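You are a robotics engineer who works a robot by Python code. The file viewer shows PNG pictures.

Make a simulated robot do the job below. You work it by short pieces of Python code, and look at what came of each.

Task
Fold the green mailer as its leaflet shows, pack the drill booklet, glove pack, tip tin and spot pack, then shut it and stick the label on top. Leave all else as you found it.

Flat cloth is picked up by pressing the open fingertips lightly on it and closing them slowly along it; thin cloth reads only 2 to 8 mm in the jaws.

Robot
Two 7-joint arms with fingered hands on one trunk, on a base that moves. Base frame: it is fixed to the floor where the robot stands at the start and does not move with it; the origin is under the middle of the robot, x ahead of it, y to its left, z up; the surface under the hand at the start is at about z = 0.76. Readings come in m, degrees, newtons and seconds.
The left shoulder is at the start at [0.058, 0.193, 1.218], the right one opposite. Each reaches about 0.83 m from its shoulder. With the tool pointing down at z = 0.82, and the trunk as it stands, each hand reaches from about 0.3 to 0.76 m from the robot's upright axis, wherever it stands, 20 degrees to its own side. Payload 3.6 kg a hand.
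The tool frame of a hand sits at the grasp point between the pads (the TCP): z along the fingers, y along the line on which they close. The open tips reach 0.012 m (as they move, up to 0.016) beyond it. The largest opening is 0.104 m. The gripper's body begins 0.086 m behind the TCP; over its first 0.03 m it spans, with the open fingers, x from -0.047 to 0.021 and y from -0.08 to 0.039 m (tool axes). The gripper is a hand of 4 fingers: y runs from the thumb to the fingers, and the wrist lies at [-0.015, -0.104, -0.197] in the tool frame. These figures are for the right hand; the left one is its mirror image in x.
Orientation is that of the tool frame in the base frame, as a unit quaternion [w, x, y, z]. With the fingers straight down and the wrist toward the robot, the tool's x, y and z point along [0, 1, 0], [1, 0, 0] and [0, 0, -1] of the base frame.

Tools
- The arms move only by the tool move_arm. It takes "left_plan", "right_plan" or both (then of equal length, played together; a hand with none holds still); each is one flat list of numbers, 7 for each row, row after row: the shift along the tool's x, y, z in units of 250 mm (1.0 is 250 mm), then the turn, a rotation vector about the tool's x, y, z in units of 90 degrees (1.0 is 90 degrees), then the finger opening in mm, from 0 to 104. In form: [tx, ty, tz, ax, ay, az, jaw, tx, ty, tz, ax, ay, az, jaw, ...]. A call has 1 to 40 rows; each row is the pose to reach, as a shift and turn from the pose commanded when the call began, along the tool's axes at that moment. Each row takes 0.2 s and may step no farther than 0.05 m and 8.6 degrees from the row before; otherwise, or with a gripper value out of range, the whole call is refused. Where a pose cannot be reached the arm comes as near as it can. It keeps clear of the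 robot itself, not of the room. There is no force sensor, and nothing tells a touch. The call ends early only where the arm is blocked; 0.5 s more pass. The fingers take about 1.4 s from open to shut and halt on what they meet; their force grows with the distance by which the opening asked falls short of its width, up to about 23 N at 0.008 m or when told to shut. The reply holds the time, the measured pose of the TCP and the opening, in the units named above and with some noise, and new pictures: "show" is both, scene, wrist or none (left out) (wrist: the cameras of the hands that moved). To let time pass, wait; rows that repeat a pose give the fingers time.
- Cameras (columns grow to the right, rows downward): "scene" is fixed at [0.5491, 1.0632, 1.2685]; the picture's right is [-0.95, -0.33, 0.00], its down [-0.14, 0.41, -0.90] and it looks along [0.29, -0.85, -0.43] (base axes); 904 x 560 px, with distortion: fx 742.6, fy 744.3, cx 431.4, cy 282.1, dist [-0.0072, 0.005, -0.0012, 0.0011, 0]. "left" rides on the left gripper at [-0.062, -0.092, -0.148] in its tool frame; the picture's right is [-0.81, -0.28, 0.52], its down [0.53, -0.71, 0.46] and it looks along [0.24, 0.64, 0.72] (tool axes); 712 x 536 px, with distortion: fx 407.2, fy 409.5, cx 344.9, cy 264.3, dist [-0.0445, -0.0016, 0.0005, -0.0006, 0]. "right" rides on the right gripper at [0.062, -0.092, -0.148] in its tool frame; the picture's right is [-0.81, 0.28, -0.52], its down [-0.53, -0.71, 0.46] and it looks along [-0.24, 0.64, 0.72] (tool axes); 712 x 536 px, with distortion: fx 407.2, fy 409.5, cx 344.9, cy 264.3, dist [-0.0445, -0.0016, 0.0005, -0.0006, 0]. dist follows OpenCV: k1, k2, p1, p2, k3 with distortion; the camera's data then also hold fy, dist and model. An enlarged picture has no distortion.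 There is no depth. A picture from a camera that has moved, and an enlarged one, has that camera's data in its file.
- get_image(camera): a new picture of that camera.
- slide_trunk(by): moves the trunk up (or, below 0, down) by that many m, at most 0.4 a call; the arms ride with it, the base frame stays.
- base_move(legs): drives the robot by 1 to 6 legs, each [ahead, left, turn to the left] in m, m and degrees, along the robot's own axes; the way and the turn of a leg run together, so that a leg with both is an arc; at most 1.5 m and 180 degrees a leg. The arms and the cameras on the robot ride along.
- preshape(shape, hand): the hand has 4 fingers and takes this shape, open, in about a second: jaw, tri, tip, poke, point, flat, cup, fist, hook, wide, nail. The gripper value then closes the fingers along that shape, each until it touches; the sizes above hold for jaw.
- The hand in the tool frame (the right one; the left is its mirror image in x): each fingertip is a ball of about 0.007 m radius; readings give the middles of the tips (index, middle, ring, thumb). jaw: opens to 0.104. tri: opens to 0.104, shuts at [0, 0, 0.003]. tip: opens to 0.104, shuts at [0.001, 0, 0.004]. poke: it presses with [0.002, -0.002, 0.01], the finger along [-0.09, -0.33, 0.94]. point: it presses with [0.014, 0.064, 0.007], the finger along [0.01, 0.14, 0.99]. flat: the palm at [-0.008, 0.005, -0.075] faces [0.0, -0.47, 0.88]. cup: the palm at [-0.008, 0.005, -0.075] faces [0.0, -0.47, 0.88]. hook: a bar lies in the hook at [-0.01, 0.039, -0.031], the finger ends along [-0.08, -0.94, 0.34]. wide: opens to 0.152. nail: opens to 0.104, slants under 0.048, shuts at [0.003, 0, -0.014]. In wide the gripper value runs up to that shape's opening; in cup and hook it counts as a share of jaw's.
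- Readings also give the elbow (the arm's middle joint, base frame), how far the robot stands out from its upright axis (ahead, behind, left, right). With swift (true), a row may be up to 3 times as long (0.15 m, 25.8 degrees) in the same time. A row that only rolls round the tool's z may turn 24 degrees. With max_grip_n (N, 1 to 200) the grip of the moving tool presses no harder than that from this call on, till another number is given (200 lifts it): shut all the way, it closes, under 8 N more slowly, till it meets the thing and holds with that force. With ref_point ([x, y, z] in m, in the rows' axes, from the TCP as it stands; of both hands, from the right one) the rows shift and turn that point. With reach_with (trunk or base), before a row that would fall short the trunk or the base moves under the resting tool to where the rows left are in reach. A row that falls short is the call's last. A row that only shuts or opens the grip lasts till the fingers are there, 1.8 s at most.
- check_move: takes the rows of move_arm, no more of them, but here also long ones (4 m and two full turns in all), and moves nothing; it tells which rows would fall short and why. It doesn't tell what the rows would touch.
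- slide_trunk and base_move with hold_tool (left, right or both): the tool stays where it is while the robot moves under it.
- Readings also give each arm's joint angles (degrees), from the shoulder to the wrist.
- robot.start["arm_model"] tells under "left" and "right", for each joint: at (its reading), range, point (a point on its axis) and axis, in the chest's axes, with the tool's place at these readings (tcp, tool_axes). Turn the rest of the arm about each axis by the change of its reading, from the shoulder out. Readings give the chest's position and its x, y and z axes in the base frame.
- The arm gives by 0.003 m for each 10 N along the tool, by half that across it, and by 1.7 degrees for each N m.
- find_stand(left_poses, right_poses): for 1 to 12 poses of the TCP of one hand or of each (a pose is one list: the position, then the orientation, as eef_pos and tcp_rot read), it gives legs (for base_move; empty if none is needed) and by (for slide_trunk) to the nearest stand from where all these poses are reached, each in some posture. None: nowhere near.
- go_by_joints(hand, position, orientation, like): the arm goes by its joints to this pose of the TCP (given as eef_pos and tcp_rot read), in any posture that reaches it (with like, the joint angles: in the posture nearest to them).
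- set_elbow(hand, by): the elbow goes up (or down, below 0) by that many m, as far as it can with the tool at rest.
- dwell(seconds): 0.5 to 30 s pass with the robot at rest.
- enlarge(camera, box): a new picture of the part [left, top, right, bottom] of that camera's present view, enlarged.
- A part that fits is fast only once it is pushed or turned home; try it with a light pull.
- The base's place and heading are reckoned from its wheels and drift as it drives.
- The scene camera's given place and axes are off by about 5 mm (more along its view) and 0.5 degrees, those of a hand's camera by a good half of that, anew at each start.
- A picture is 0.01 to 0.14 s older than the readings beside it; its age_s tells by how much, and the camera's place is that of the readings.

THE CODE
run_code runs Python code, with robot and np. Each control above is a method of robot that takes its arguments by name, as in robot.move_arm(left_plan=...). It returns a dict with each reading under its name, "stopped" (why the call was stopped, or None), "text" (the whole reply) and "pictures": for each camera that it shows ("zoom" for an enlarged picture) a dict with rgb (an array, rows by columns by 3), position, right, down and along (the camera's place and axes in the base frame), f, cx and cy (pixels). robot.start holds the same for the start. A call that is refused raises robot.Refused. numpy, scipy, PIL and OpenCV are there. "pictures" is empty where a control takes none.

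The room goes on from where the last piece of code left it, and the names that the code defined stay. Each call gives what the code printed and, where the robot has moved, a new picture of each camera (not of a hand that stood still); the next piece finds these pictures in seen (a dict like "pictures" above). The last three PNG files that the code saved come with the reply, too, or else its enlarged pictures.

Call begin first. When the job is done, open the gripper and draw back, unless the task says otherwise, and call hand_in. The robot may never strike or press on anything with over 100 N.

Request:
begin()

```text
The code runs in /workdir/runs/start0.
time_s: 0.0
left_eef_pos: [0.5483, 0.2285, 0.9284]
left_tcp_rot: [0.0, 0.707, 0.707, 0.0]
left_opening: 0.1036
left_shape: jaw
left_fingertips: [[-0.0056, 0.0578, 0.0026], [0.011, 0.0584, 0.0038], [0.0277, 0.06, 0.0001], [-0.0007, -0.0594, 0.0024]]
left_joint angles: [48.6, 19.4, -6.3, 108.2, 17.5, -93.4, 11.7]
left_elbow: [0.2114, 0.2923, 0.9631]
right_eef_pos: [0.3717, -0.1948, 0.885]
right_tcp_rot: [0.0, 0.707, 0.707, 0.0]
right_opening: 0.1039
right_shape: jaw
right_fingertips: [[0.0059, 0.058, 0.0028], [-0.0111, 0.0584, 0.0038], [-0.0278, 0.0596, 0.0003], [0.0001, -0.059, 0.0016]]
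right_joint angles: [14.5, 15.0, -2.3, 142.3, 8.7, -94.9, 13.3]
right_elbow: [0.0397, -0.2714, 0.9165]
trunk travel left (down, up): [-0.447, 0.089]
robot x, y, heading: [-0.002, -0.0024, -0.1]
stands out: [0.624, 0.26, 0.357, 0.331]
chest position: [0.0387, -0.0005, 1.2248]
chest axes: [[0.9167, 0.0, -0.3995], [0.0, 1.0, 0.0], [0.3995, 0.0, 0.9167]]
at 0 s; pictures: scene, right, left
```

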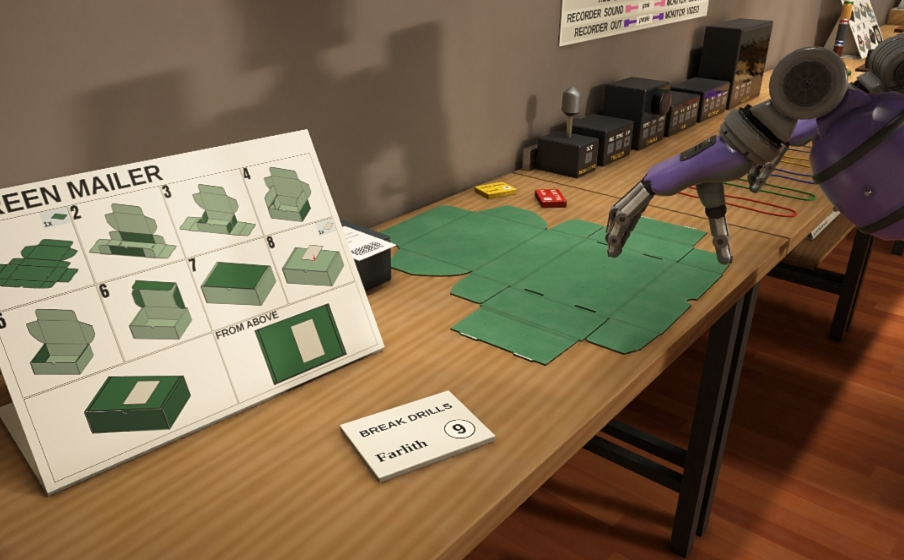

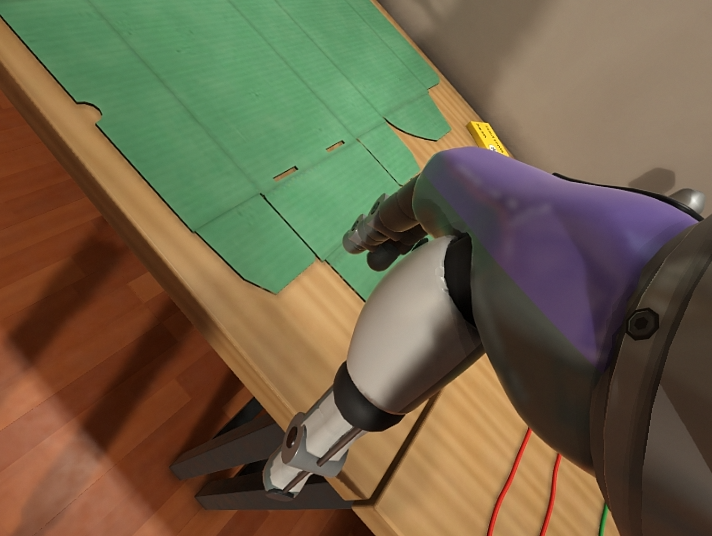

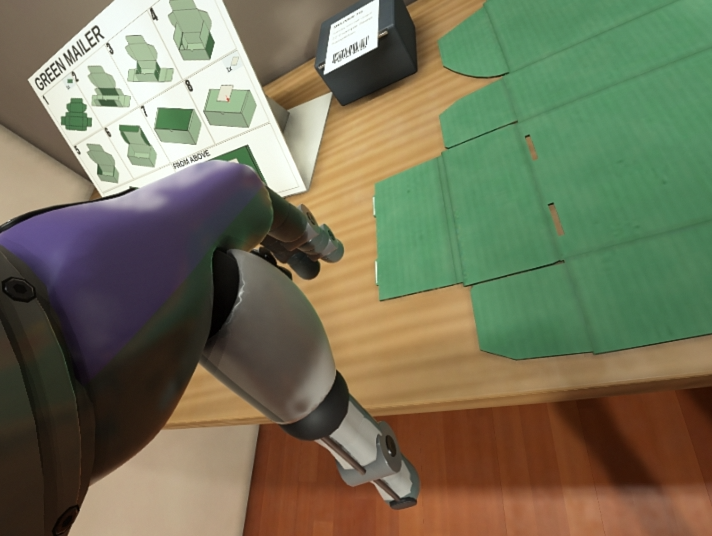

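```python
import numpy as np, cv2
from PIL import Image
print(robot.start.keys())
for k,v in robot.start.items():
    if k not in('pictures','text'): print(k,v)
r=robot.enlarge(camera='scene',box=[0,170,190,300]); Image.fromarray(r['pictures']['zoom']['rgb']).save('a.png')
print(r['pictures']['zoom']['rgb'].shape)
r=robot.enlarge(camera='scene',box=[160,140,350,310]); Image.fromarray(r['pictures']['zoom']['rgb']).save('b.png')
r=robot.enlarge(camera='scene',box=[0,260,200,400]); Image.fromarray(r['pictures']['zoom']['rgb']).save('c.png')
```

```text
dict_keys(['stopped', 'text', 'time_s', 'left_eef_pos', 'left_tcp_rot', 'left_opening', 'left_shape', 'left_fingertips', 'left_joint angles', 'left_elbow', 'right_eef_pos', 'right_tcp_rot', 'right_opening', 'right_shape', 'right_fingertips', 'right_joint angles', 'right_elbow', 'trunk travel left (down, up)', 'robot x, y, heading', 'stands out', 'chest position', 'chest axes', 'pictures', 'arm_model'])
stopped None
time_s 0.0
left_eef_pos [0.5483, 0.2285, 0.9284]
left_tcp_rot [0.0, 0.707, 0.707, 0.0]
left_opening 0.1036
left_shape jaw
left_fingertips [[-0.0056, 0.0578, 0.0026], [0.011, 0.0584, 0.0038], [0.0277, 0.06, 0.0001], [-0.0007, -0.0594, 0.0024]]
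left_joint angles [48.6, 19.4, -6.3, 108.2, 17.5, -93.4, 11.7]
left_elbow [0.2114, 0.2923, 0.9631]
right_eef_pos [0.3717, -0.1948, 0.885]
right_tcp_rot [0.0, 0.707, 0.707, 0.0]
right_opening 0.1039
right_shape jaw
right_fingertips [[0.0059, 0.058, 0.0028], [-0.0111, 0.0584, 0.0038], [-0.0278, 0.0596, 0.0003], [0.0001, -0.059, 0.0016]]
right_joint angles [14.5, 15.0, -2.3, 142.3, 8.7, -94.9, 13.3]
right_elbow [0.0397, -0.2714, 0.9165]
trunk travel left (down, up) [-0.447, 0.089]
robot x, y, heading [-0.002, -0.0024, -0.1]
stands out [0.624, 0.26, 0.357, 0.331]
chest position [0.0387, -0.0005, 1.2248]
chest axes [[0.9167, 0.0, -0.3995], [0.0, 1.0, 0.0], [0.3995, 0.0, 0.9167]]
arm_model {'left': {'at': [48.62, 19.4, -6.26, 108.24, 17.52, -93.45, 11.65], 'range': [[-66.0, 170.0], [-23.0, 147.0], [-147.0, 147.0], [2.0, 144.0], [-164.0, 164.0], [-115.0, 115.0], [-172.0, 172.0]], 'point': [[0.02, 0.1246, 0.0], [0.02, 0.1926, 0.0], [0.0862, 0.2237, -0.0584], [0.2608, 0.2932, -0.1735], [0.3261, 0.2829, -0.103], [0.41, 0.2435, 0.0695], [0.4579, 0.2435, 0.0424]], 'axis': [[0.0, -1.0, 0.0], [0.6611, 0.0, 0.7503], [-0.7077, -0.3322, 0.6236], [0.1757, -0.9376, -0.3], [-0.4284, 0.2016, -0.8808], [-0.0993, -0.9794, -0.1758], [-0.8707, 0.0, 0.4918]], 'slides': [False, False, False, False, False, False, False], 'tcp': [0.5845, 0.2284, -0.0696], 'tool_axes': [[0.0, 1.0, 0.0], [0.9168, 0.0, 0.3994], [0.3994, 0.0, -0.9168]]}, 'right': {'at': [14.48, 15.04, -2.32, 142.27, 8.7, -94.88, 13.3], 'range': [[-66.0, 170.0], [-23.0, 147.0], [-147.0, 147.0], [2.0, 144.0], [-164.0, 164.0], [-115.0, 115.0], [-172.0, 172.0]], 'point': [[0.02, -0.1246, 0.0], [0.02, -0.1926, 0.0], [0.0426, -0.2169, -0.0875], [0.1236, -0.2724, -0.2848], [0.1874, -0.255, -0.2143], [0.2663, -0.2102, -0.0407], [0.3142, -0.2102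, -0.0677]], 'axis': [[0.0, -1.0, 0.0], [-0.9683, 0.0, -0.25], [0.2414, -0.2595, -0.9351], [-0.0256, -0.965, 0.2612], [0.4027, 0.2292, 0.8862], [0.1131, -0.9732, 0.2003], [0.8708, 0.0, -0.4917]], 'slides': [False, False, False, False, False, False, False], 'tcp': [0.4408, -0.1952, -0.1798], 'tool_axes': [[0.0, 1.0, 0.0001], [0.9167, -0.0001, 0.3996], [0.3996, 0.0, -0.9167]]}}
(564, 904, 3)
at 0 s; pictures: a.png, b.png, c.png
```

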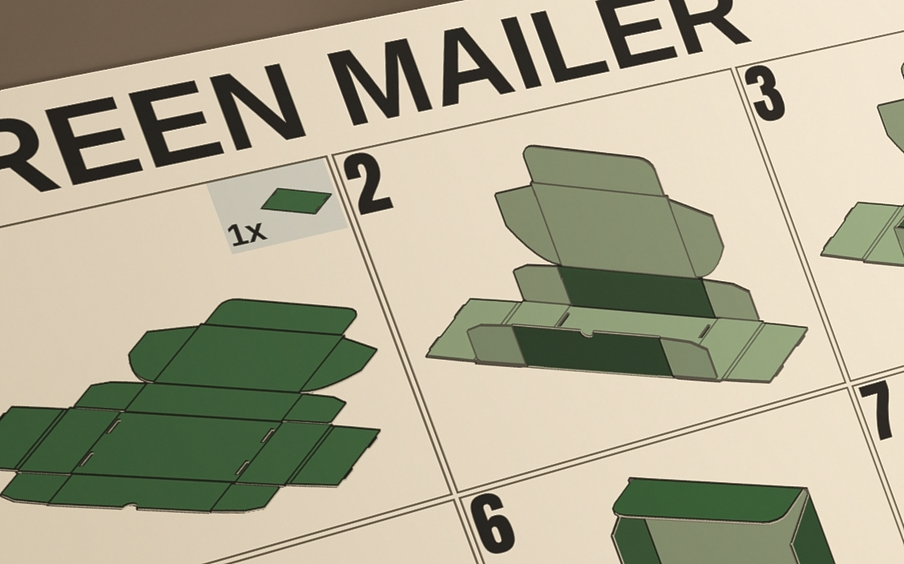

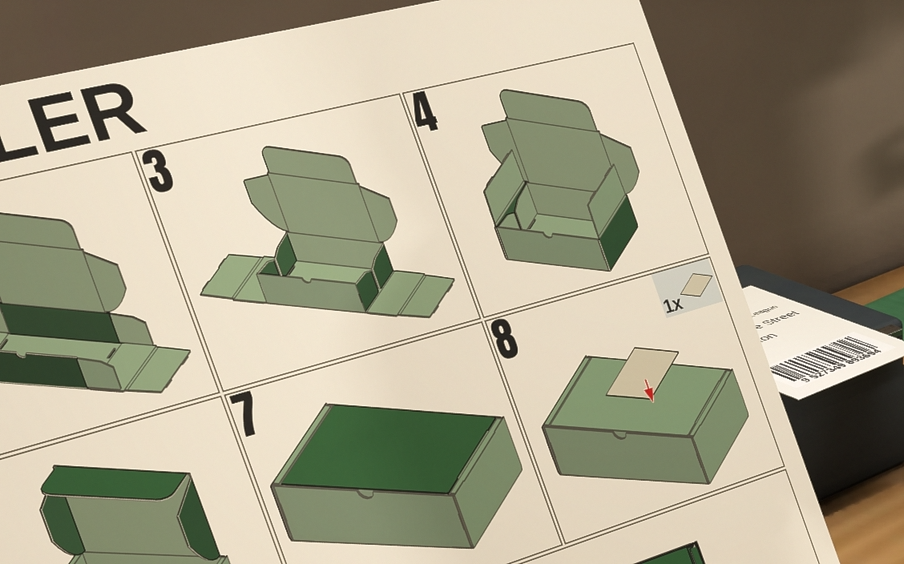

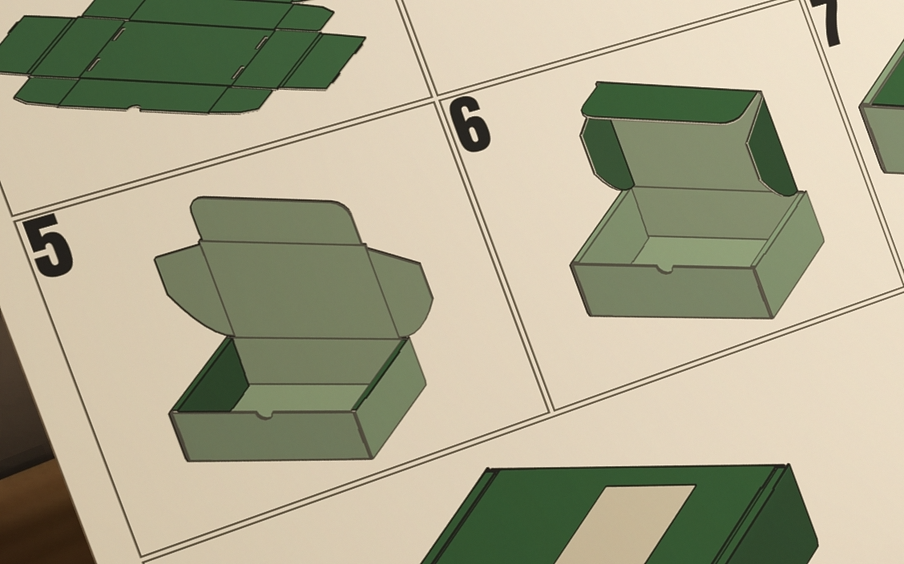

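```python
def zoom(cam,box,name):
    r=robot.enlarge(camera=cam,box=box); Image.fromarray(r['pictures']['zoom']['rgb']).save(name); return r['pictures']['zoom']
zoom('scene',[60,280,390,470],'a.png')
zoom('scene',[450,140,630,250],'b.png')
z=zoom('scene',[340,180,760,380],'c.png')
print({k:v for k,v in z.items() if k!='rgb'})
print({k:v for k,v in robot.start['pictures']['scene'].items() if k!='rgb'})
print({k:v for k,v in robot.start['pictures']['left'].items() if k!='rgb'})
```

```text
{'position': array([0.5491, 1.0632, 1.2685]), 'right': array([-0.9455, -0.3256,  0.    ]), 'down': array([-0.1408,  0.4089, -0.9017]), 'along': array([ 0.2936, -0.8525, -0.4325]), 'f': 1597.7, 'cx': 196.8, 'cy': 286.2, 'age_s': 0.114}
{'position': array([0.5491, 1.0632, 1.2685]), 'right': array([-0.9455, -0.3256,  0.    ]), 'down': array([-0.1408,  0.4089, -0.9017]), 'along': array([ 0.2936, -0.8525, -0.4325]), 'f': 742.6, 'cx': 431.4, 'cy': 282.1, 'fy': 744.3, 'dist': array([-0.0072,  0.005 , -0.0012,  0.0011,  0.    ]), 'model': 'radial', 'age_s': 0.114}
{'position': array([0.4571, 0.1665, 1.0774]), 'right': array([-0.276 , -0.8107, -0.5163]), 'down': array([-0.7128,  0.533 , -0.4559]), 'along': array([ 0.6448,  0.2421, -0.7251]), 'f': 407.2, 'cx': 344.9, 'cy': 264.3, 'fy': 409.5, 'dist': array([-0.0445, -0.0016,  0.0005, -0.0006,  0.    ]), 'model': 'radial', 'age_s': 0.098}
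at 0 s; pictures: a.png, b.png, c.png
```

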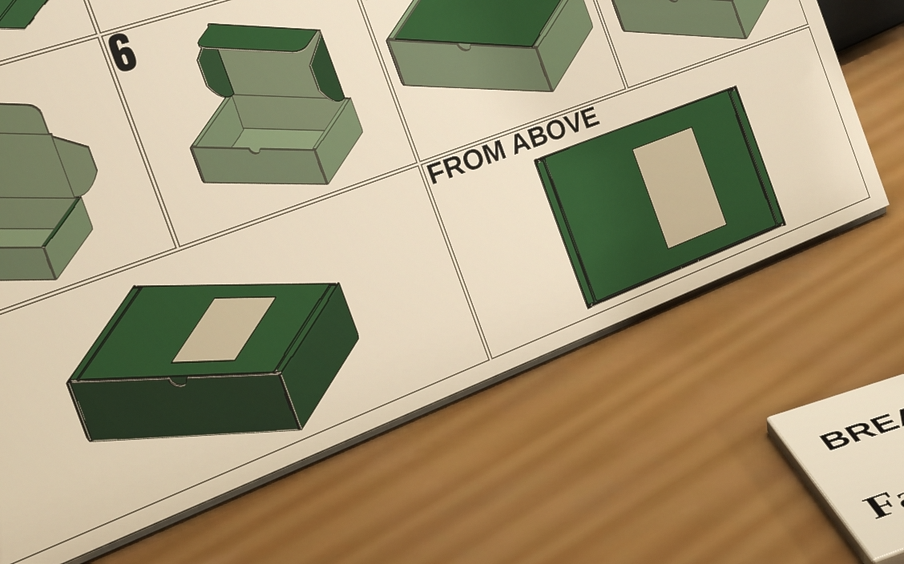

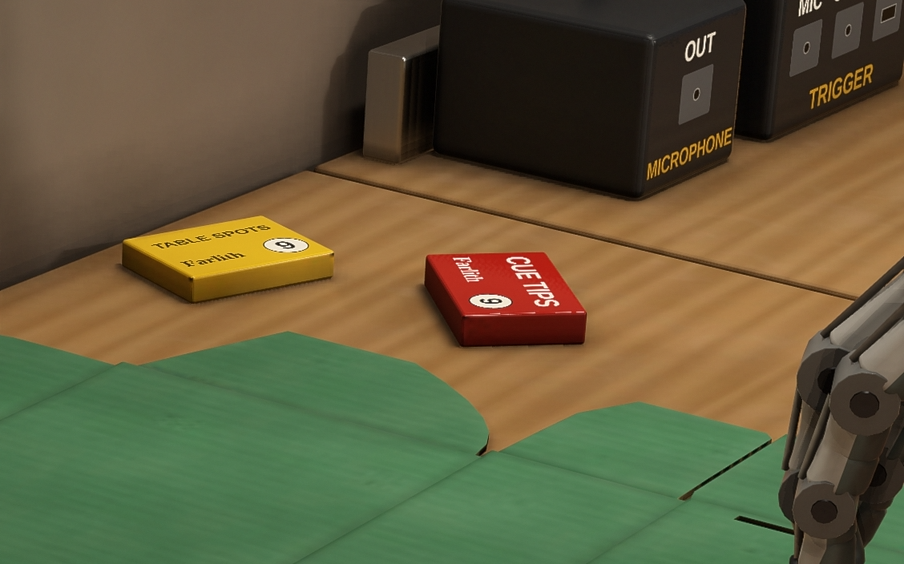

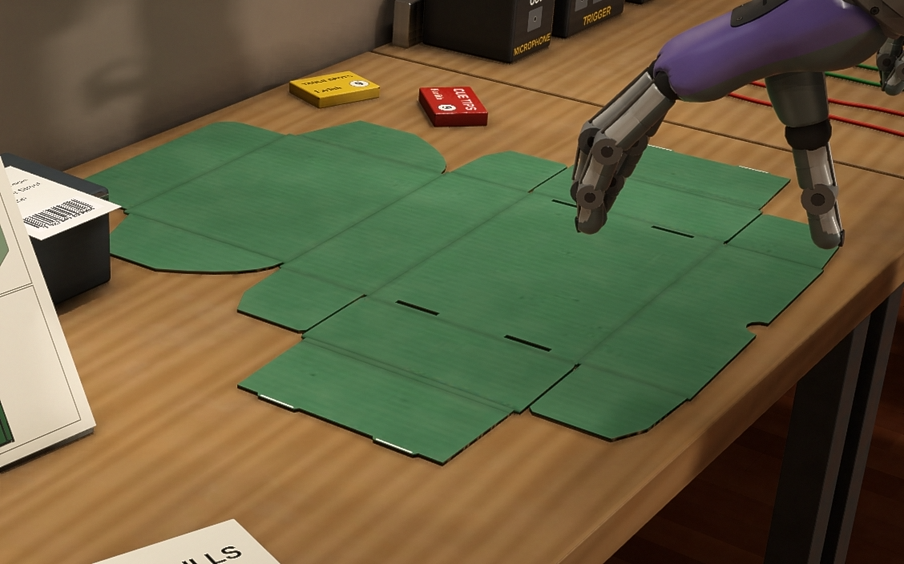

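```python
lib = r'''
import numpy as np, cv2
from PIL import Image
from scipy.spatial.transform import Rotation as Rot, Slerp
def camK(p):
    K=np.array([[p['f'],0,p['cx']],[0,p.get('fy',p['f']),p['cy']],[0,0,1.]])
    d=np.array(p.get('dist',np.zeros(5)),float)
    R=np.array([p['right'],p['down'],p['along']],float)
    return K,d,R,np.array(p['position'],float)
def proj(p,P):
    K,d,R,c=camK(p); P=np.atleast_2d(np.array(P,float))
    X=(P-c)@R.T
    x=X[:,0]/X[:,2]; y=X[:,1]/X[:,2]; r2=x*x+y*y
    f=1+d[0]*r2+d[1]*r2*r2+d[4]*r2**3
    xd=x*f+2*d[2]*x*y+d[3]*(r2+2*x*x); yd=y*f+d[2]*(r2+2*y*y)+2*d[3]*x*y
    out=np.stack([K[0,0]*xd+K[0,2],K[1,1]*yd+K[1,2]],1)
    out[(X[:,2]<=0)|(r2>3)]=-1e4
    return out
def ray(p,uv):
    K,d,R,c=camK(p)
    n=cv2.undistortPoints(np.array(uv,float).reshape(-1,1,2),K,d).reshape(-1,2)
    v=np.c_[n,np.ones(len(n))]@R
    return c,v/np.linalg.norm(v,axis=1,keepdims=True)
def onz(p,uv,z):
    c,v=ray(p,uv); t=(z-c[2])/v[:,2]
    return c+v*t[:,None]
def onplane(p,uv,p0,n):
    c,v=ray(p,uv); n=np.array(n,float); t=((np.array(p0)-c)@n)/(v@n)
    return c+v*t[:,None]
def tri(obs):
    A=np.zeros((3,3));b=np.zeros(3);L=[]
    for p,uv in obs:
        c,v=ray(p,uv);v=v[0];M=np.eye(3)-np.outer(v,v);A+=M;b+=M@c;L.append((c,M))
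    X=np.linalg.solve(A,b)
    return X,[float(np.linalg.norm(M@(X-c))) for c,M in L]
def topview(p,z,xr,yr,s,name=None,grid=0.05):
    # rows: x decreasing downward ; cols: y decreasing rightward
    H=int((xr[1]-xr[0])*s);W=int((yr[1]-yr[0])*s)
    xs=xr[1]-np.arange(H)/s; ys=yr[1]-np.arange(W)/s
    X,Y=np.meshgrid(xs,ys,indexing='ij')
    uv=proj(p,np.c_[X.ravel(),Y.ravel(),np.full(X.size,z)]).reshape(H,W,2).astype(np.float32)
    im=cv2.remap(np.ascontiguousarray(p['rgb']),uv[...,0],uv[...,1],cv2.INTER_CUBIC)
    if grid:
        for x in np.arange(np.ceil(xr[0]/grid)*grid,xr[1],grid):
            r=int(round((xr[1]-x)*s))
            cv2.putText(im,'%.2f'%x,(2,r-2),0,0.4,(255,255,0),1)
            for y in np.arange(np.ceil(yr[0]/grid)*grid,yr[1],grid):
                c=int(round((yr[1]-y)*s)); cv2.drawMarker(im,(c,r),(255,255,0),cv2.MARKER_CROSS,5,1)
        for y in np.arange(np.ceil(yr[0]/grid)*grid,yr[1],grid):
            c=int(round((yr[1]-y)*s)); cv2.putText(im,'%.2f'%y,(c-14,12),0,0.35,(255,255,0),1)
    if name: Image.fromarray(im).save(name)
    return im
'''
open('/workdir/lib1.py','w').write(lib); exec(lib)
np.set_printoptions(precision=4,suppress=True,linewidth=150)
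P0=robot.start['pictures']
topview(P0['scene'],0.76,(0.3,1.1),(-0.45,0.75),900,'a.png')
topview(P0['left'],0.76,(0.3,1.1),(-0.45,0.75),900,'b.png')
topview(P0['right'],0.76,(0.3,1.1),(-0.45,0.75),900,'c.png');
```

```text
at 0 s; pictures: a.png, b.png, c.png
```

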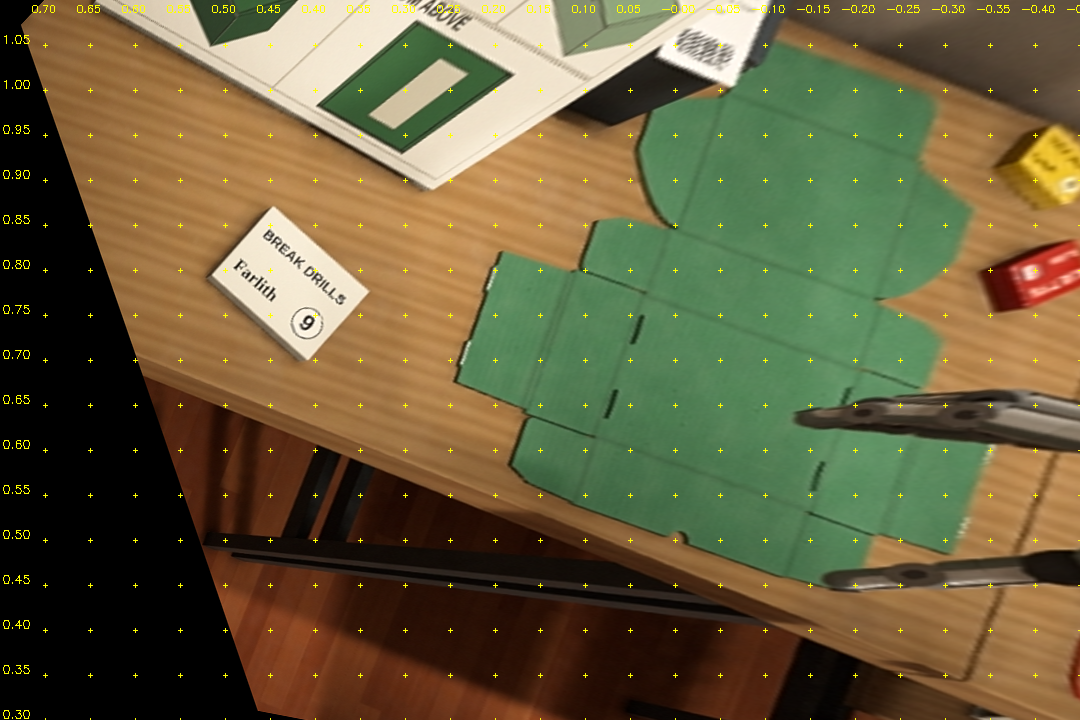

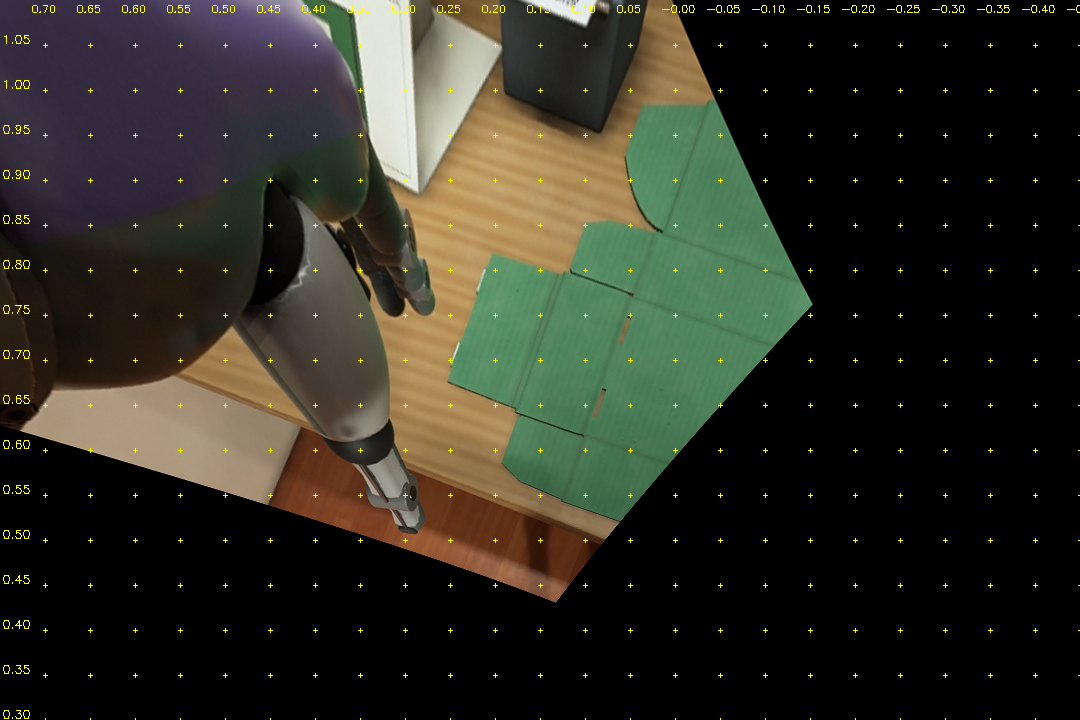

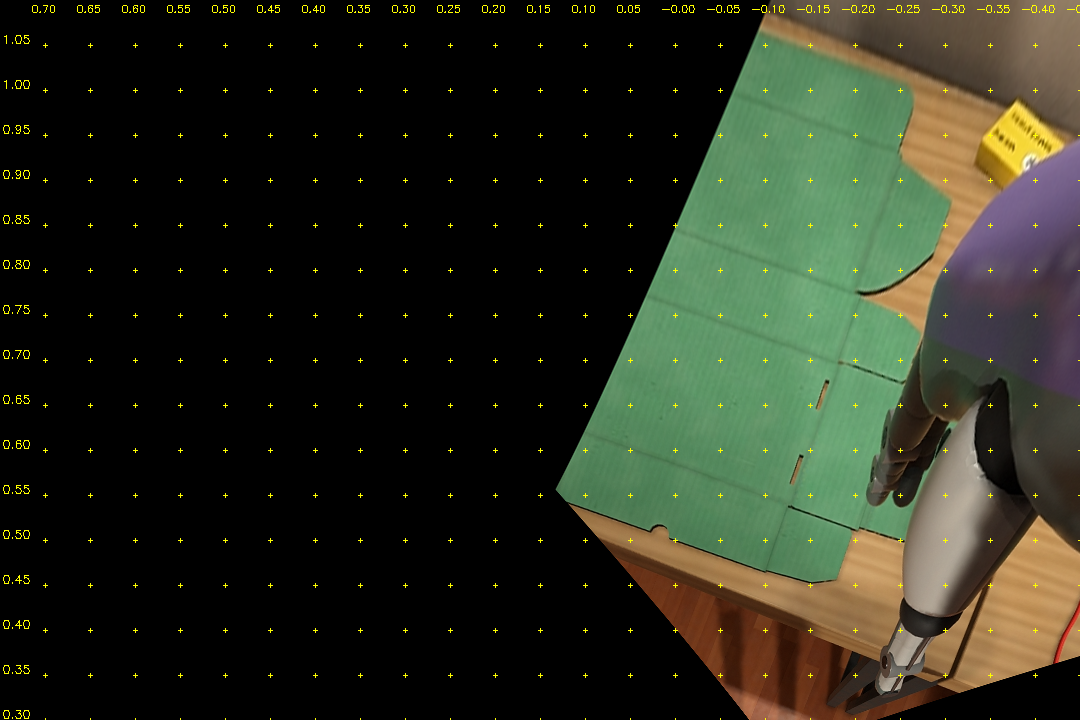

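```python
lib2 = r'''
def q2R(q): return Rot.from_quat([q[1],q[2],q[3],q[0]]).as_matrix()
def R2q(R):
    q=Rot.from_matrix(R).as_quat(); return [float(q[3]),float(q[0]),float(q[1]),float(q[2])]
def rot(ax,deg):
    if isinstance(ax,str): ax={'x':[1,0,0],'y':[0,1,0],'z':[0,0,1]}[ax]
    ax=np.array(ax,float); return Rot.from_rotvec(ax/np.linalg.norm(ax)*np.radians(deg)).as_matrix()
RD=np.array([[0,1,0],[1,0,0],[0,0,-1.]])
def ang(Ra,Rb): return np.degrees(np.linalg.norm(Rot.from_matrix(Ra.T@Rb).as_rotvec()))
def meas(h,r=None):
    r=r or ST['last']; return np.array(r[h+'_eef_pos']),q2R(r[h+'_tcp_rot'])
def sync(h=None):
    for k in ([h] if h else ['left','right']):
        p,R=meas(k); CMD[k][0]=p; CMD[k][1]=R
def note(r):
    if 'left_eef_pos' in r: ST['last']=r
    return r
def interp(cur,wps,ds,da):
    out=[]; p0,R0,j0=cur
    for w in wps:
        p1=p0 if w[0] is None else np.array(w[0],float); R1=R0 if w[1] is None else w[1]; j1=j0 if (len(w)<3 or w[2] is None) else w[2]
        out.append((p1,R1,j1)); p0,R0,j0=p1,R1,j1
    return out
def nsteps(a,b,ds,da): return max(1,int(np.ceil(max(np.linalg.norm(a[0]-b[0])/ds,ang(a[1],b[1])/da)-1e-6)))
def lerp(a,b,t):
    rv=Rot.from_matrix(a[1].T@b[1]).as_rotvec()
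    return (a[0]+(b[0]-a[0])*t,a[1]@Rot.from_rotvec(rv*t).as_matrix(),a[2]+(b[2]-a[2])*t)
def rows_of(c,seq):
    o=[]
    for p,R,j in seq:
        o+=list(c[1].T@(p-c[0])/0.25)+list(Rot.from_matrix(c[1].T@R).as_rotvec()/(np.pi/2))+[float(j)]
    return [float(x) for x in o]
def expand(left,right,ds,da):
    W={h:interp(CMD[h],w,ds,da) for h,w in (('left',left),('right',right)) if w}
    n=max(len(w) for w in W.values())
    for h in W: W[h]+= [W[h][-1]]*(n-len(W[h]))
    seq={h:[] for h in W}; cur={h:tuple(CMD[h]) for h in W}
    for i in range(n):
        k=max(nsteps(cur[h],W[h][i],ds,da) for h in W)
        for h in W:
            seq[h]+=[lerp(cur[h],W[h][i],(s+1)/k) for s in range(k)]; cur[h]=W[h][i]
    return seq
class Short(Exception): pass
def move(left=None,right=None,ds=0.025,da=6,verbose=True,**kw):
    seq=expand(left,right,ds,da); N=len(next(iter(seq.values()))); i=0
    while i<N:
        k=min(40,N-i)
        while k>1 and any(ang(CMD[h][1],s[1])>170 for h in seq for s in seq[h][i:i+k]): k-=1
        a={h+'_plan':rows_of(CMD[h],seq[h][i:i+k]) for h in seq}
        r=note(robot.move_arm(**a,**kw))
        for h in seq: CMD[h]=list(seq[h][i+k-1])
        i+=k
        bad=r['stopped'] or any(np.linalg.norm(meas(h)[0]-CMD[h][0])>0.012 or ang(meas(h)[1],CMD[h][1])>6 for h in seq)
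        if bad:
            print('!! SHORT',r['text'])
            for h in seq: sync(h)
            raise Short()
    if verbose:
        for h in seq: report(h)
    return r
def report(h):
    p,R=meas(h); r=ST['last']
    print(h,'T',toT(p),'err mm',np.round(TR.T@(p-CMD[h][0])*1000,1),'ang %.1f'%ang(R,CMD[h][1]),'open',r[h+'_opening'],'J',r[h+'_joint angles'])
def check(left=None,right=None):
    a={}
    for h,w in (('left',left),('right',right)):
        if w: a[h+'_plan']=rows_of(CMD[h],interp(CMD[h],w,1,1))
    r=robot.check_move(**a); print(r['text']); return r
def goj(h,p,R,like=None):
    kw={} if like is None else {'like':[float(x) for x in like]}
    r=note(robot.go_by_joints(hand=h,position=[float(x) for x in p],orientation=R2q(R),**kw))
    CMD[h][0]=np.array(p,float);CMD[h][1]=R
    if r['stopped'] or np.linalg.norm(meas(h)[0]-p)>0.005: print('!!',r['text']); sync(h); raise Short()
    report(h); return r
def shape(h,s):
    r=note(robot.preshape(shape=s,hand=h)); CMD[h][2]=min(104,r[h+'_opening']*1000) if s!='wide' else r[h+'_opening']*1000
    print(h,s,r[h+'_opening'],r[h+'_fingertips'],r['stopped']); return r
def pic(cam,name=None):
    r=robot.get_image(camera=cam); p=r['pictures'][cam]
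    if name: Image.fromarray(p['rgb']).save(name)
    return p
def toT(p): return (np.array(p)-TO)@TR
def frT(*a):
    a=np.array(a[0] if len(a)==1 else a,float); return TO+a@TR.T
CAMR={'left':np.array([[-0.81,-0.28,0.52],[0.53,-0.71,0.46],[0.24,0.64,0.72]]),'right':np.array([[-0.81,0.28,-0.52],[-0.53,-0.71,0.46],[-0.24,0.64,0.72]])}
CAMP={'left':np.array([-0.062,-0.092,-0.148]),'right':np.array([0.062,-0.092,-0.148])}
'''
open('/workdir/lib2.py','w').write(lib2); exec(lib2)
ST={'last':robot.start}
CMD={'left':[np.array([0.5483,0.2285,0.9284]),RD.copy(),104],'right':[np.array([0.3717,-0.1948,0.885]),RD.copy(),104]}
TR=rot('z',-19); TO=np.zeros(3)
r=move(left=[([0.55,0.25,1.12],rot('z',40)@RD,104)],right=[([0.45,-0.22,1.1],rot('z',-45)@rot('y',10)@RD,104)])
print(r['text'])
```

```text
left T [0.4384 0.4141 1.1199] err mm [-0.3 -1.4 -0.1] ang 0.4 open 0.1036 J [102.5, 44.5, -56.3, 104.6, 46.8, -115.6, 78.2]
right T [ 0.4977 -0.0622  1.0998] err mm [ 0.5 -0.7 -0.2] ang 0.2 open 0.1038 J [112.8, 54.0, -70.1, 121.2, 72.6, -115.4, 103.7]
time_s: 2.8
left_eef_pos: [0.5493, 0.2488, 1.1199]
left_tcp_rot: [-0.001, 0.422, 0.907, 0.003]
left_opening: 0.1036
left_shape: jaw
left_fingertips: [[-0.0056, 0.0578, 0.0026], [0.011, 0.0584, 0.0038], [0.0277, 0.06, 0.0001], [-0.0007, -0.0594, 0.0024]]
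left_joint angles: [102.5, 44.5, -56.3, 104.6, 46.8, -115.6, 78.2]
left_elbow: [0.2948, 0.3926, 1.1887]
right_eef_pos: [0.4503, -0.2208, 1.0998]
right_tcp_rot: [-0.082, 0.92, 0.381, -0.033]
right_opening: 0.1038
right_shape: jaw
right_fingertips: [[0.0059, 0.058, 0.0028], [-0.0111, 0.0584, 0.0038], [-0.0278, 0.0596, 0.0003], [0.0001, -0.059, 0.0016]]
right_joint angles: [112.8, 54.0, -70.1, 121.2, 72.6, -115.4, 103.7]
right_elbow: [0.2654, -0.4282, 1.2243]
left joints allow a turn about the tool's z of: [160.0, -100.0]
right joints allow a turn about the tool's z of: [100.0, -250.0]
trunk travel left (down, up): [-0.447, 0.089]
robot x, y, heading: [-0.002, -0.0024, -0.1]
stands out: [0.609, 0.26, 0.471, 0.498]
chest position: [0.0389, -0.0005, 1.2243]
chest axes: [[0.9163, 0.0, -0.4004], [0.0, 1.0, 0.0], [0.4004, 0.0, 0.9163]]
at 3 s; pictures: scene, right, left
```

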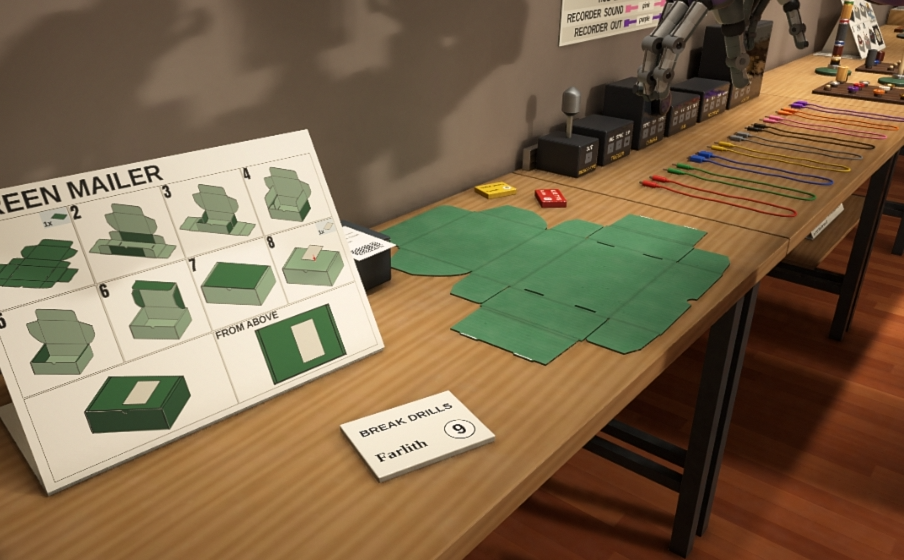

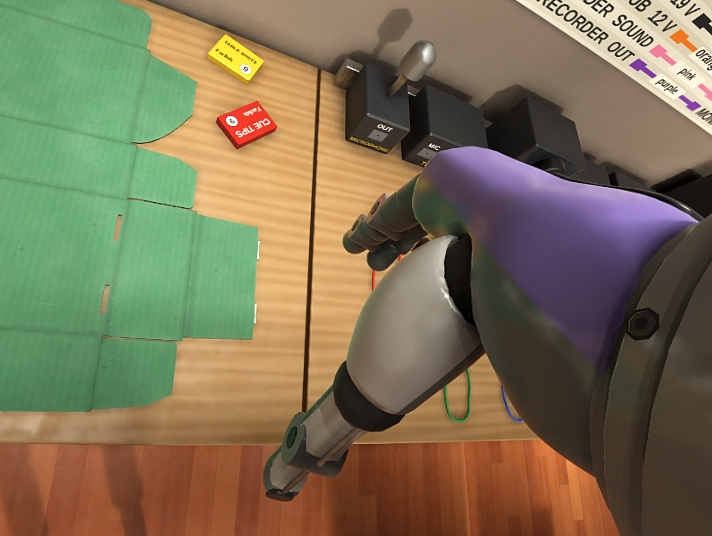

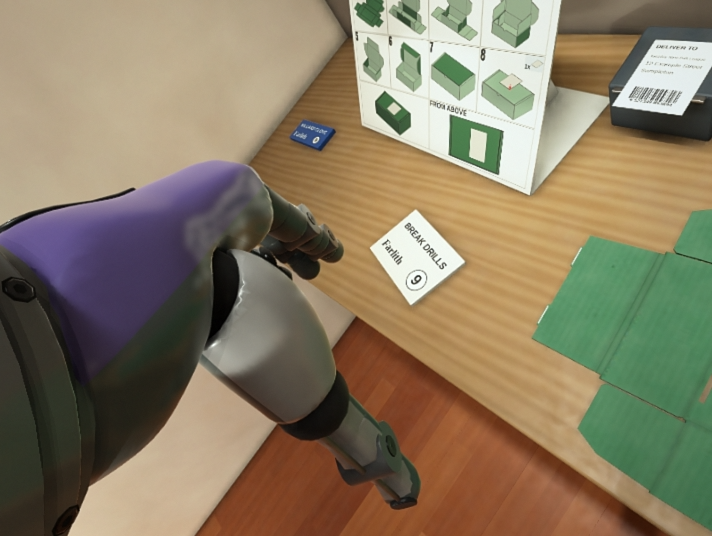

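```python
S1=dict(seen)
zoom('left',[270,100,370,175],'a.png')
zoom('left',[400,80,560,200],'b.png')
zoom('left',[552,20,712,150],'c.png')
print(toT(onz(S1['left'],[[312,133],[418,255]],0.77)), onz(S1['left'],[[312,133],[418,255]],0.77))
print(toT(onz(S1['left'],[[250,165],[345,42],[355,318],[690,520]],0.76)))
```

```text
[[0.767  1.0906 0.77  ]
 [0.5939 0.6566 0.77  ]] [[1.0803 0.7814 0.77  ]
 [0.7753 0.4275 0.77  ]]
[[0.6477 1.2548 0.76  ]
 [1.0689 1.2369 0.76  ]
 [0.4629 0.7001 0.76  ]
 [0.4696 0.2594 0.76  ]]
at 3 s; pictures: a.png, b.png, c.png
```

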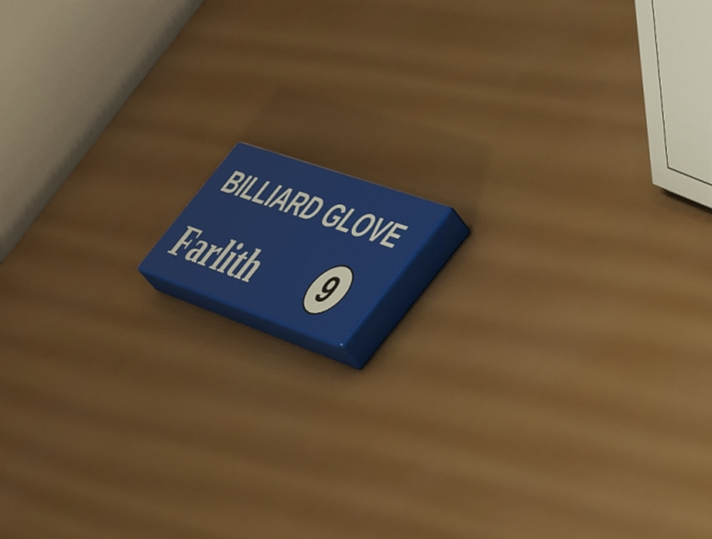

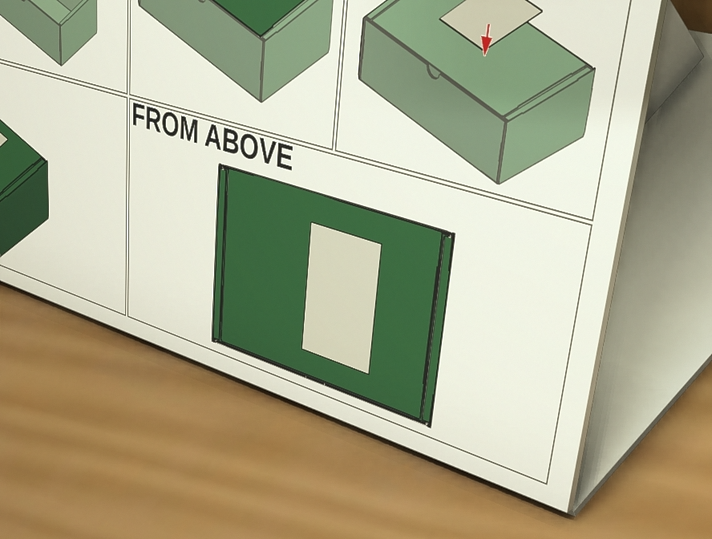

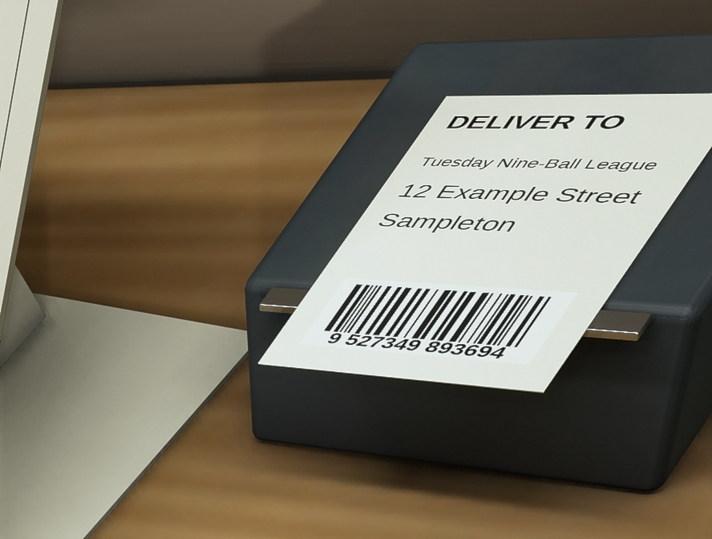

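```python
tgt=frT(0.08,0.174,0); print(tgt)
r=note(robot.base_move(legs=[[0,0,-19],[0.0,0.174,0],[0.08,0,0]])); print(r['text']); sync()
```

```text
[0.1323 0.1385 0.    ]
time_s: 7.0
left_eef_pos: [0.7376, 0.1966, 1.1198]
left_tcp_rot: [0.0, 0.57, 0.822, 0.002]
left_opening: 0.1036
left_shape: jaw
left_fingertips: [[-0.0056, 0.0578, 0.0026], [0.011, 0.0584, 0.0038], [0.0277, 0.06, 0.0001], [-0.0007, -0.0594, 0.0024]]
left_joint angles: [102.4, 44.4, -56.1, 104.6, 46.8, -115.6, 78.0]
left_elbow: [0.5399, 0.4156, 1.1886]
right_eef_pos: [0.4869, -0.2158, 1.0996]
right_tcp_rot: [-0.086, 0.971, 0.223, -0.019]
right_opening: 0.1038
right_shape: jaw
right_fingertips: [[0.0059, 0.058, 0.0028], [-0.0111, 0.0584, 0.0038], [-0.0278, 0.0596, 0.0003], [0.0001, -0.059, 0.0016]]
right_joint angles: [112.8, 54.0, -70.0, 121.2, 72.5, -115.4, 103.5]
right_elbow: [0.24, -0.3486, 1.2261]
trunk travel left (down, up): [-0.447, 0.089]
robot x, y, heading: [0.1355, 0.1405, -19.3]
stands out: [0.61, 0.26, 0.471, 0.498]
chest position: [0.1743, 0.1285, 1.2258]
chest axes: [[0.8652, -0.3013, -0.4009], [0.3289, 0.9444, 0.0], [0.3786, -0.1319, 0.9161]]
at 7 s; pictures: scene, right, left
```

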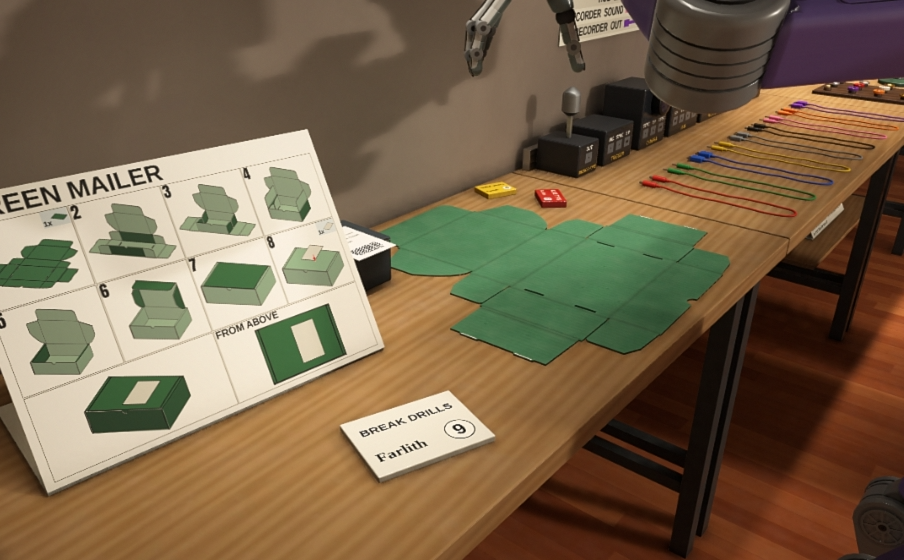

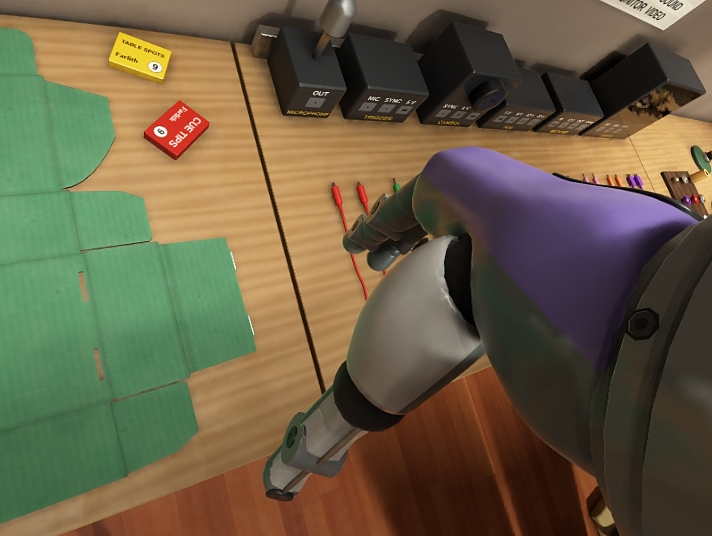

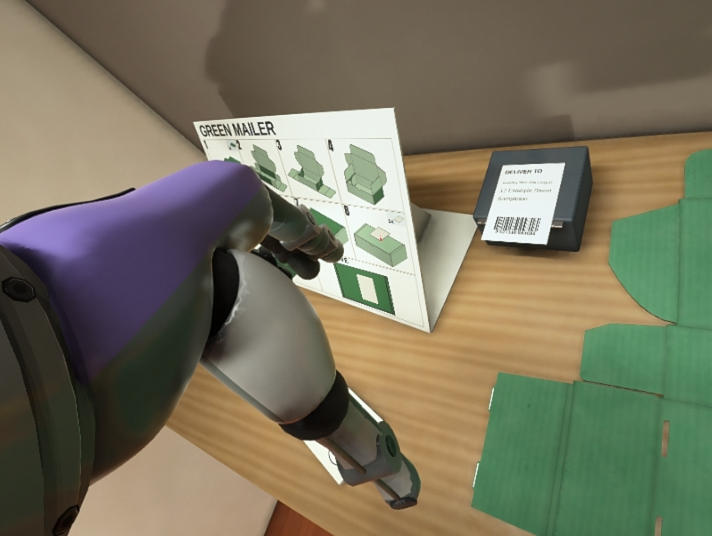

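```python
def O(yaw=0,pitch=0,roll=0,spin=0):
    # pitch>0: fingers point forward ; roll>0: fingers point to the left ; spin about the tool's own z
    return TR@rot('z',yaw)@rot('y',-pitch)@rot('x',roll)@RD@rot('z',spin)
V=[]
def grab(hs=('left','right')):
    robot.dwell(seconds=0.5)
    o={}
    for h in hs:
        p=pic(h); p['hand']=h; V.append(p); o[h]=p
    return o
grab()
poses=[((0.55,0.40,1.05,10,0,0),(0.55,-0.06,1.05,-10,0,0)),
       ((0.50,0.33,0.98,0,0,0),(0.50,0.02,0.98,0,0,0)),
       ((0.68,0.36,1.0,20,0,0),(0.68,-0.02,1.0,-20,0,0)),
       ((0.60,0.40,0.93,-30,0,0),(0.60,-0.05,0.93,30,0,0)),
       ((0.52,0.36,0.95,35,0,0),(0.52,-0.02,0.95,-35,0,0))]
for l,r_ in poses:
    move(left=[(frT(l[:3]),O(*l[3:]),104)],right=[(frT(r_[:3]),O(*r_[3:]),104)],ds=0.04,da=8)
    grab()
def sheet(ims,name,cols=3,sc=0.6):
    ims=[cv2.resize(np.ascontiguousarray(i['rgb'] if isinstance(i,dict) else i),None,fx=sc,fy=sc,interpolation=cv2.INTER_AREA) for i in ims]
    h=max(i.shape[0] for i in ims);w=max(i.shape[1] for i in ims);rows=(len(ims)+cols-1)//cols
    S=np.zeros((rows*h,cols*w,3),np.uint8)
    for k,i in enumerate(ims): S[k//cols*h:k//cols*h+i.shape[0],k%cols*w:k%cols*w+i.shape[1]]=i
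    Image.fromarray(S).save(name)
sheet(V,'a.png',4,0.5)
```

```text
left T [0.5483 0.399  1.0505] err mm [-1.7 -1.   0.5] ang 0.3 open 0.1036 J [94.7, 63.2, -61.2, 130.7, 55.3, -93.4, 69.9]
right T [ 0.5494 -0.0592  1.0501] err mm [-0.6  0.8  0.1] ang 0.4 open 0.1038 J [107.0, 67.6, -75.7, 129.7, 58.1, -85.4, 70.4]
left T [0.4969 0.3272 0.9798] err mm [-3.1 -2.8 -0.2] ang 0.3 open 0.1036 J [85.7, 57.8, -69.7, 140.8, 41.6, -90.9, 76.6]
right T [0.5002 0.0215 0.9794] err mm [ 0.2  1.5 -0.6] ang 0.2 open 0.1038 J [97.1, 59.9, -81.8, 140.2, 43.5, -85.5, 80.0]
left T [0.6788 0.3602 0.9992] err mm [-1.2  0.2 -0.8] ang 0.4 open 0.1037 J [95.4, 40.4, -68.5, 97.9, 42.5, -89.5, 70.8]
right T [ 0.6789 -0.0189  0.9996] err mm [-1.1  1.1 -0.4] ang 0.4 open 0.1038 J [103.9, 43.6, -80.1, 97.7, 48.3, -83.5, 73.8]
left T [0.5982 0.3984 0.9297] err mm [-1.8 -1.6 -0.3] ang 0.2 open 0.1037 J [85.3, 64.8, -71.3, 109.7, 65.7, -51.3, 17.7]
right T [ 0.6005 -0.0498  0.9304] err mm [0.5 0.2 0.4] ang 0.3 open 0.1038 J [96.1, 65.4, -84.4, 108.2, 68.7, -46.5, 17.8]
left T [0.5166 0.3583 0.9495] err mm [-3.4 -1.7 -0.5] ang 0.4 open 0.1037 J [80.7, 48.4, -69.1, 132.3, 34.0, -112.3, 102.5]
right T [ 0.5198 -0.0204  0.9504] err mm [-0.2 -0.4  0.4] ang 0.4 open 0.1038 J [90.1, 52.6, -79.2, 131.9, 38.6, -106.1, 106.4]
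at 19 s; pictures: scene, right, left, a.png
```

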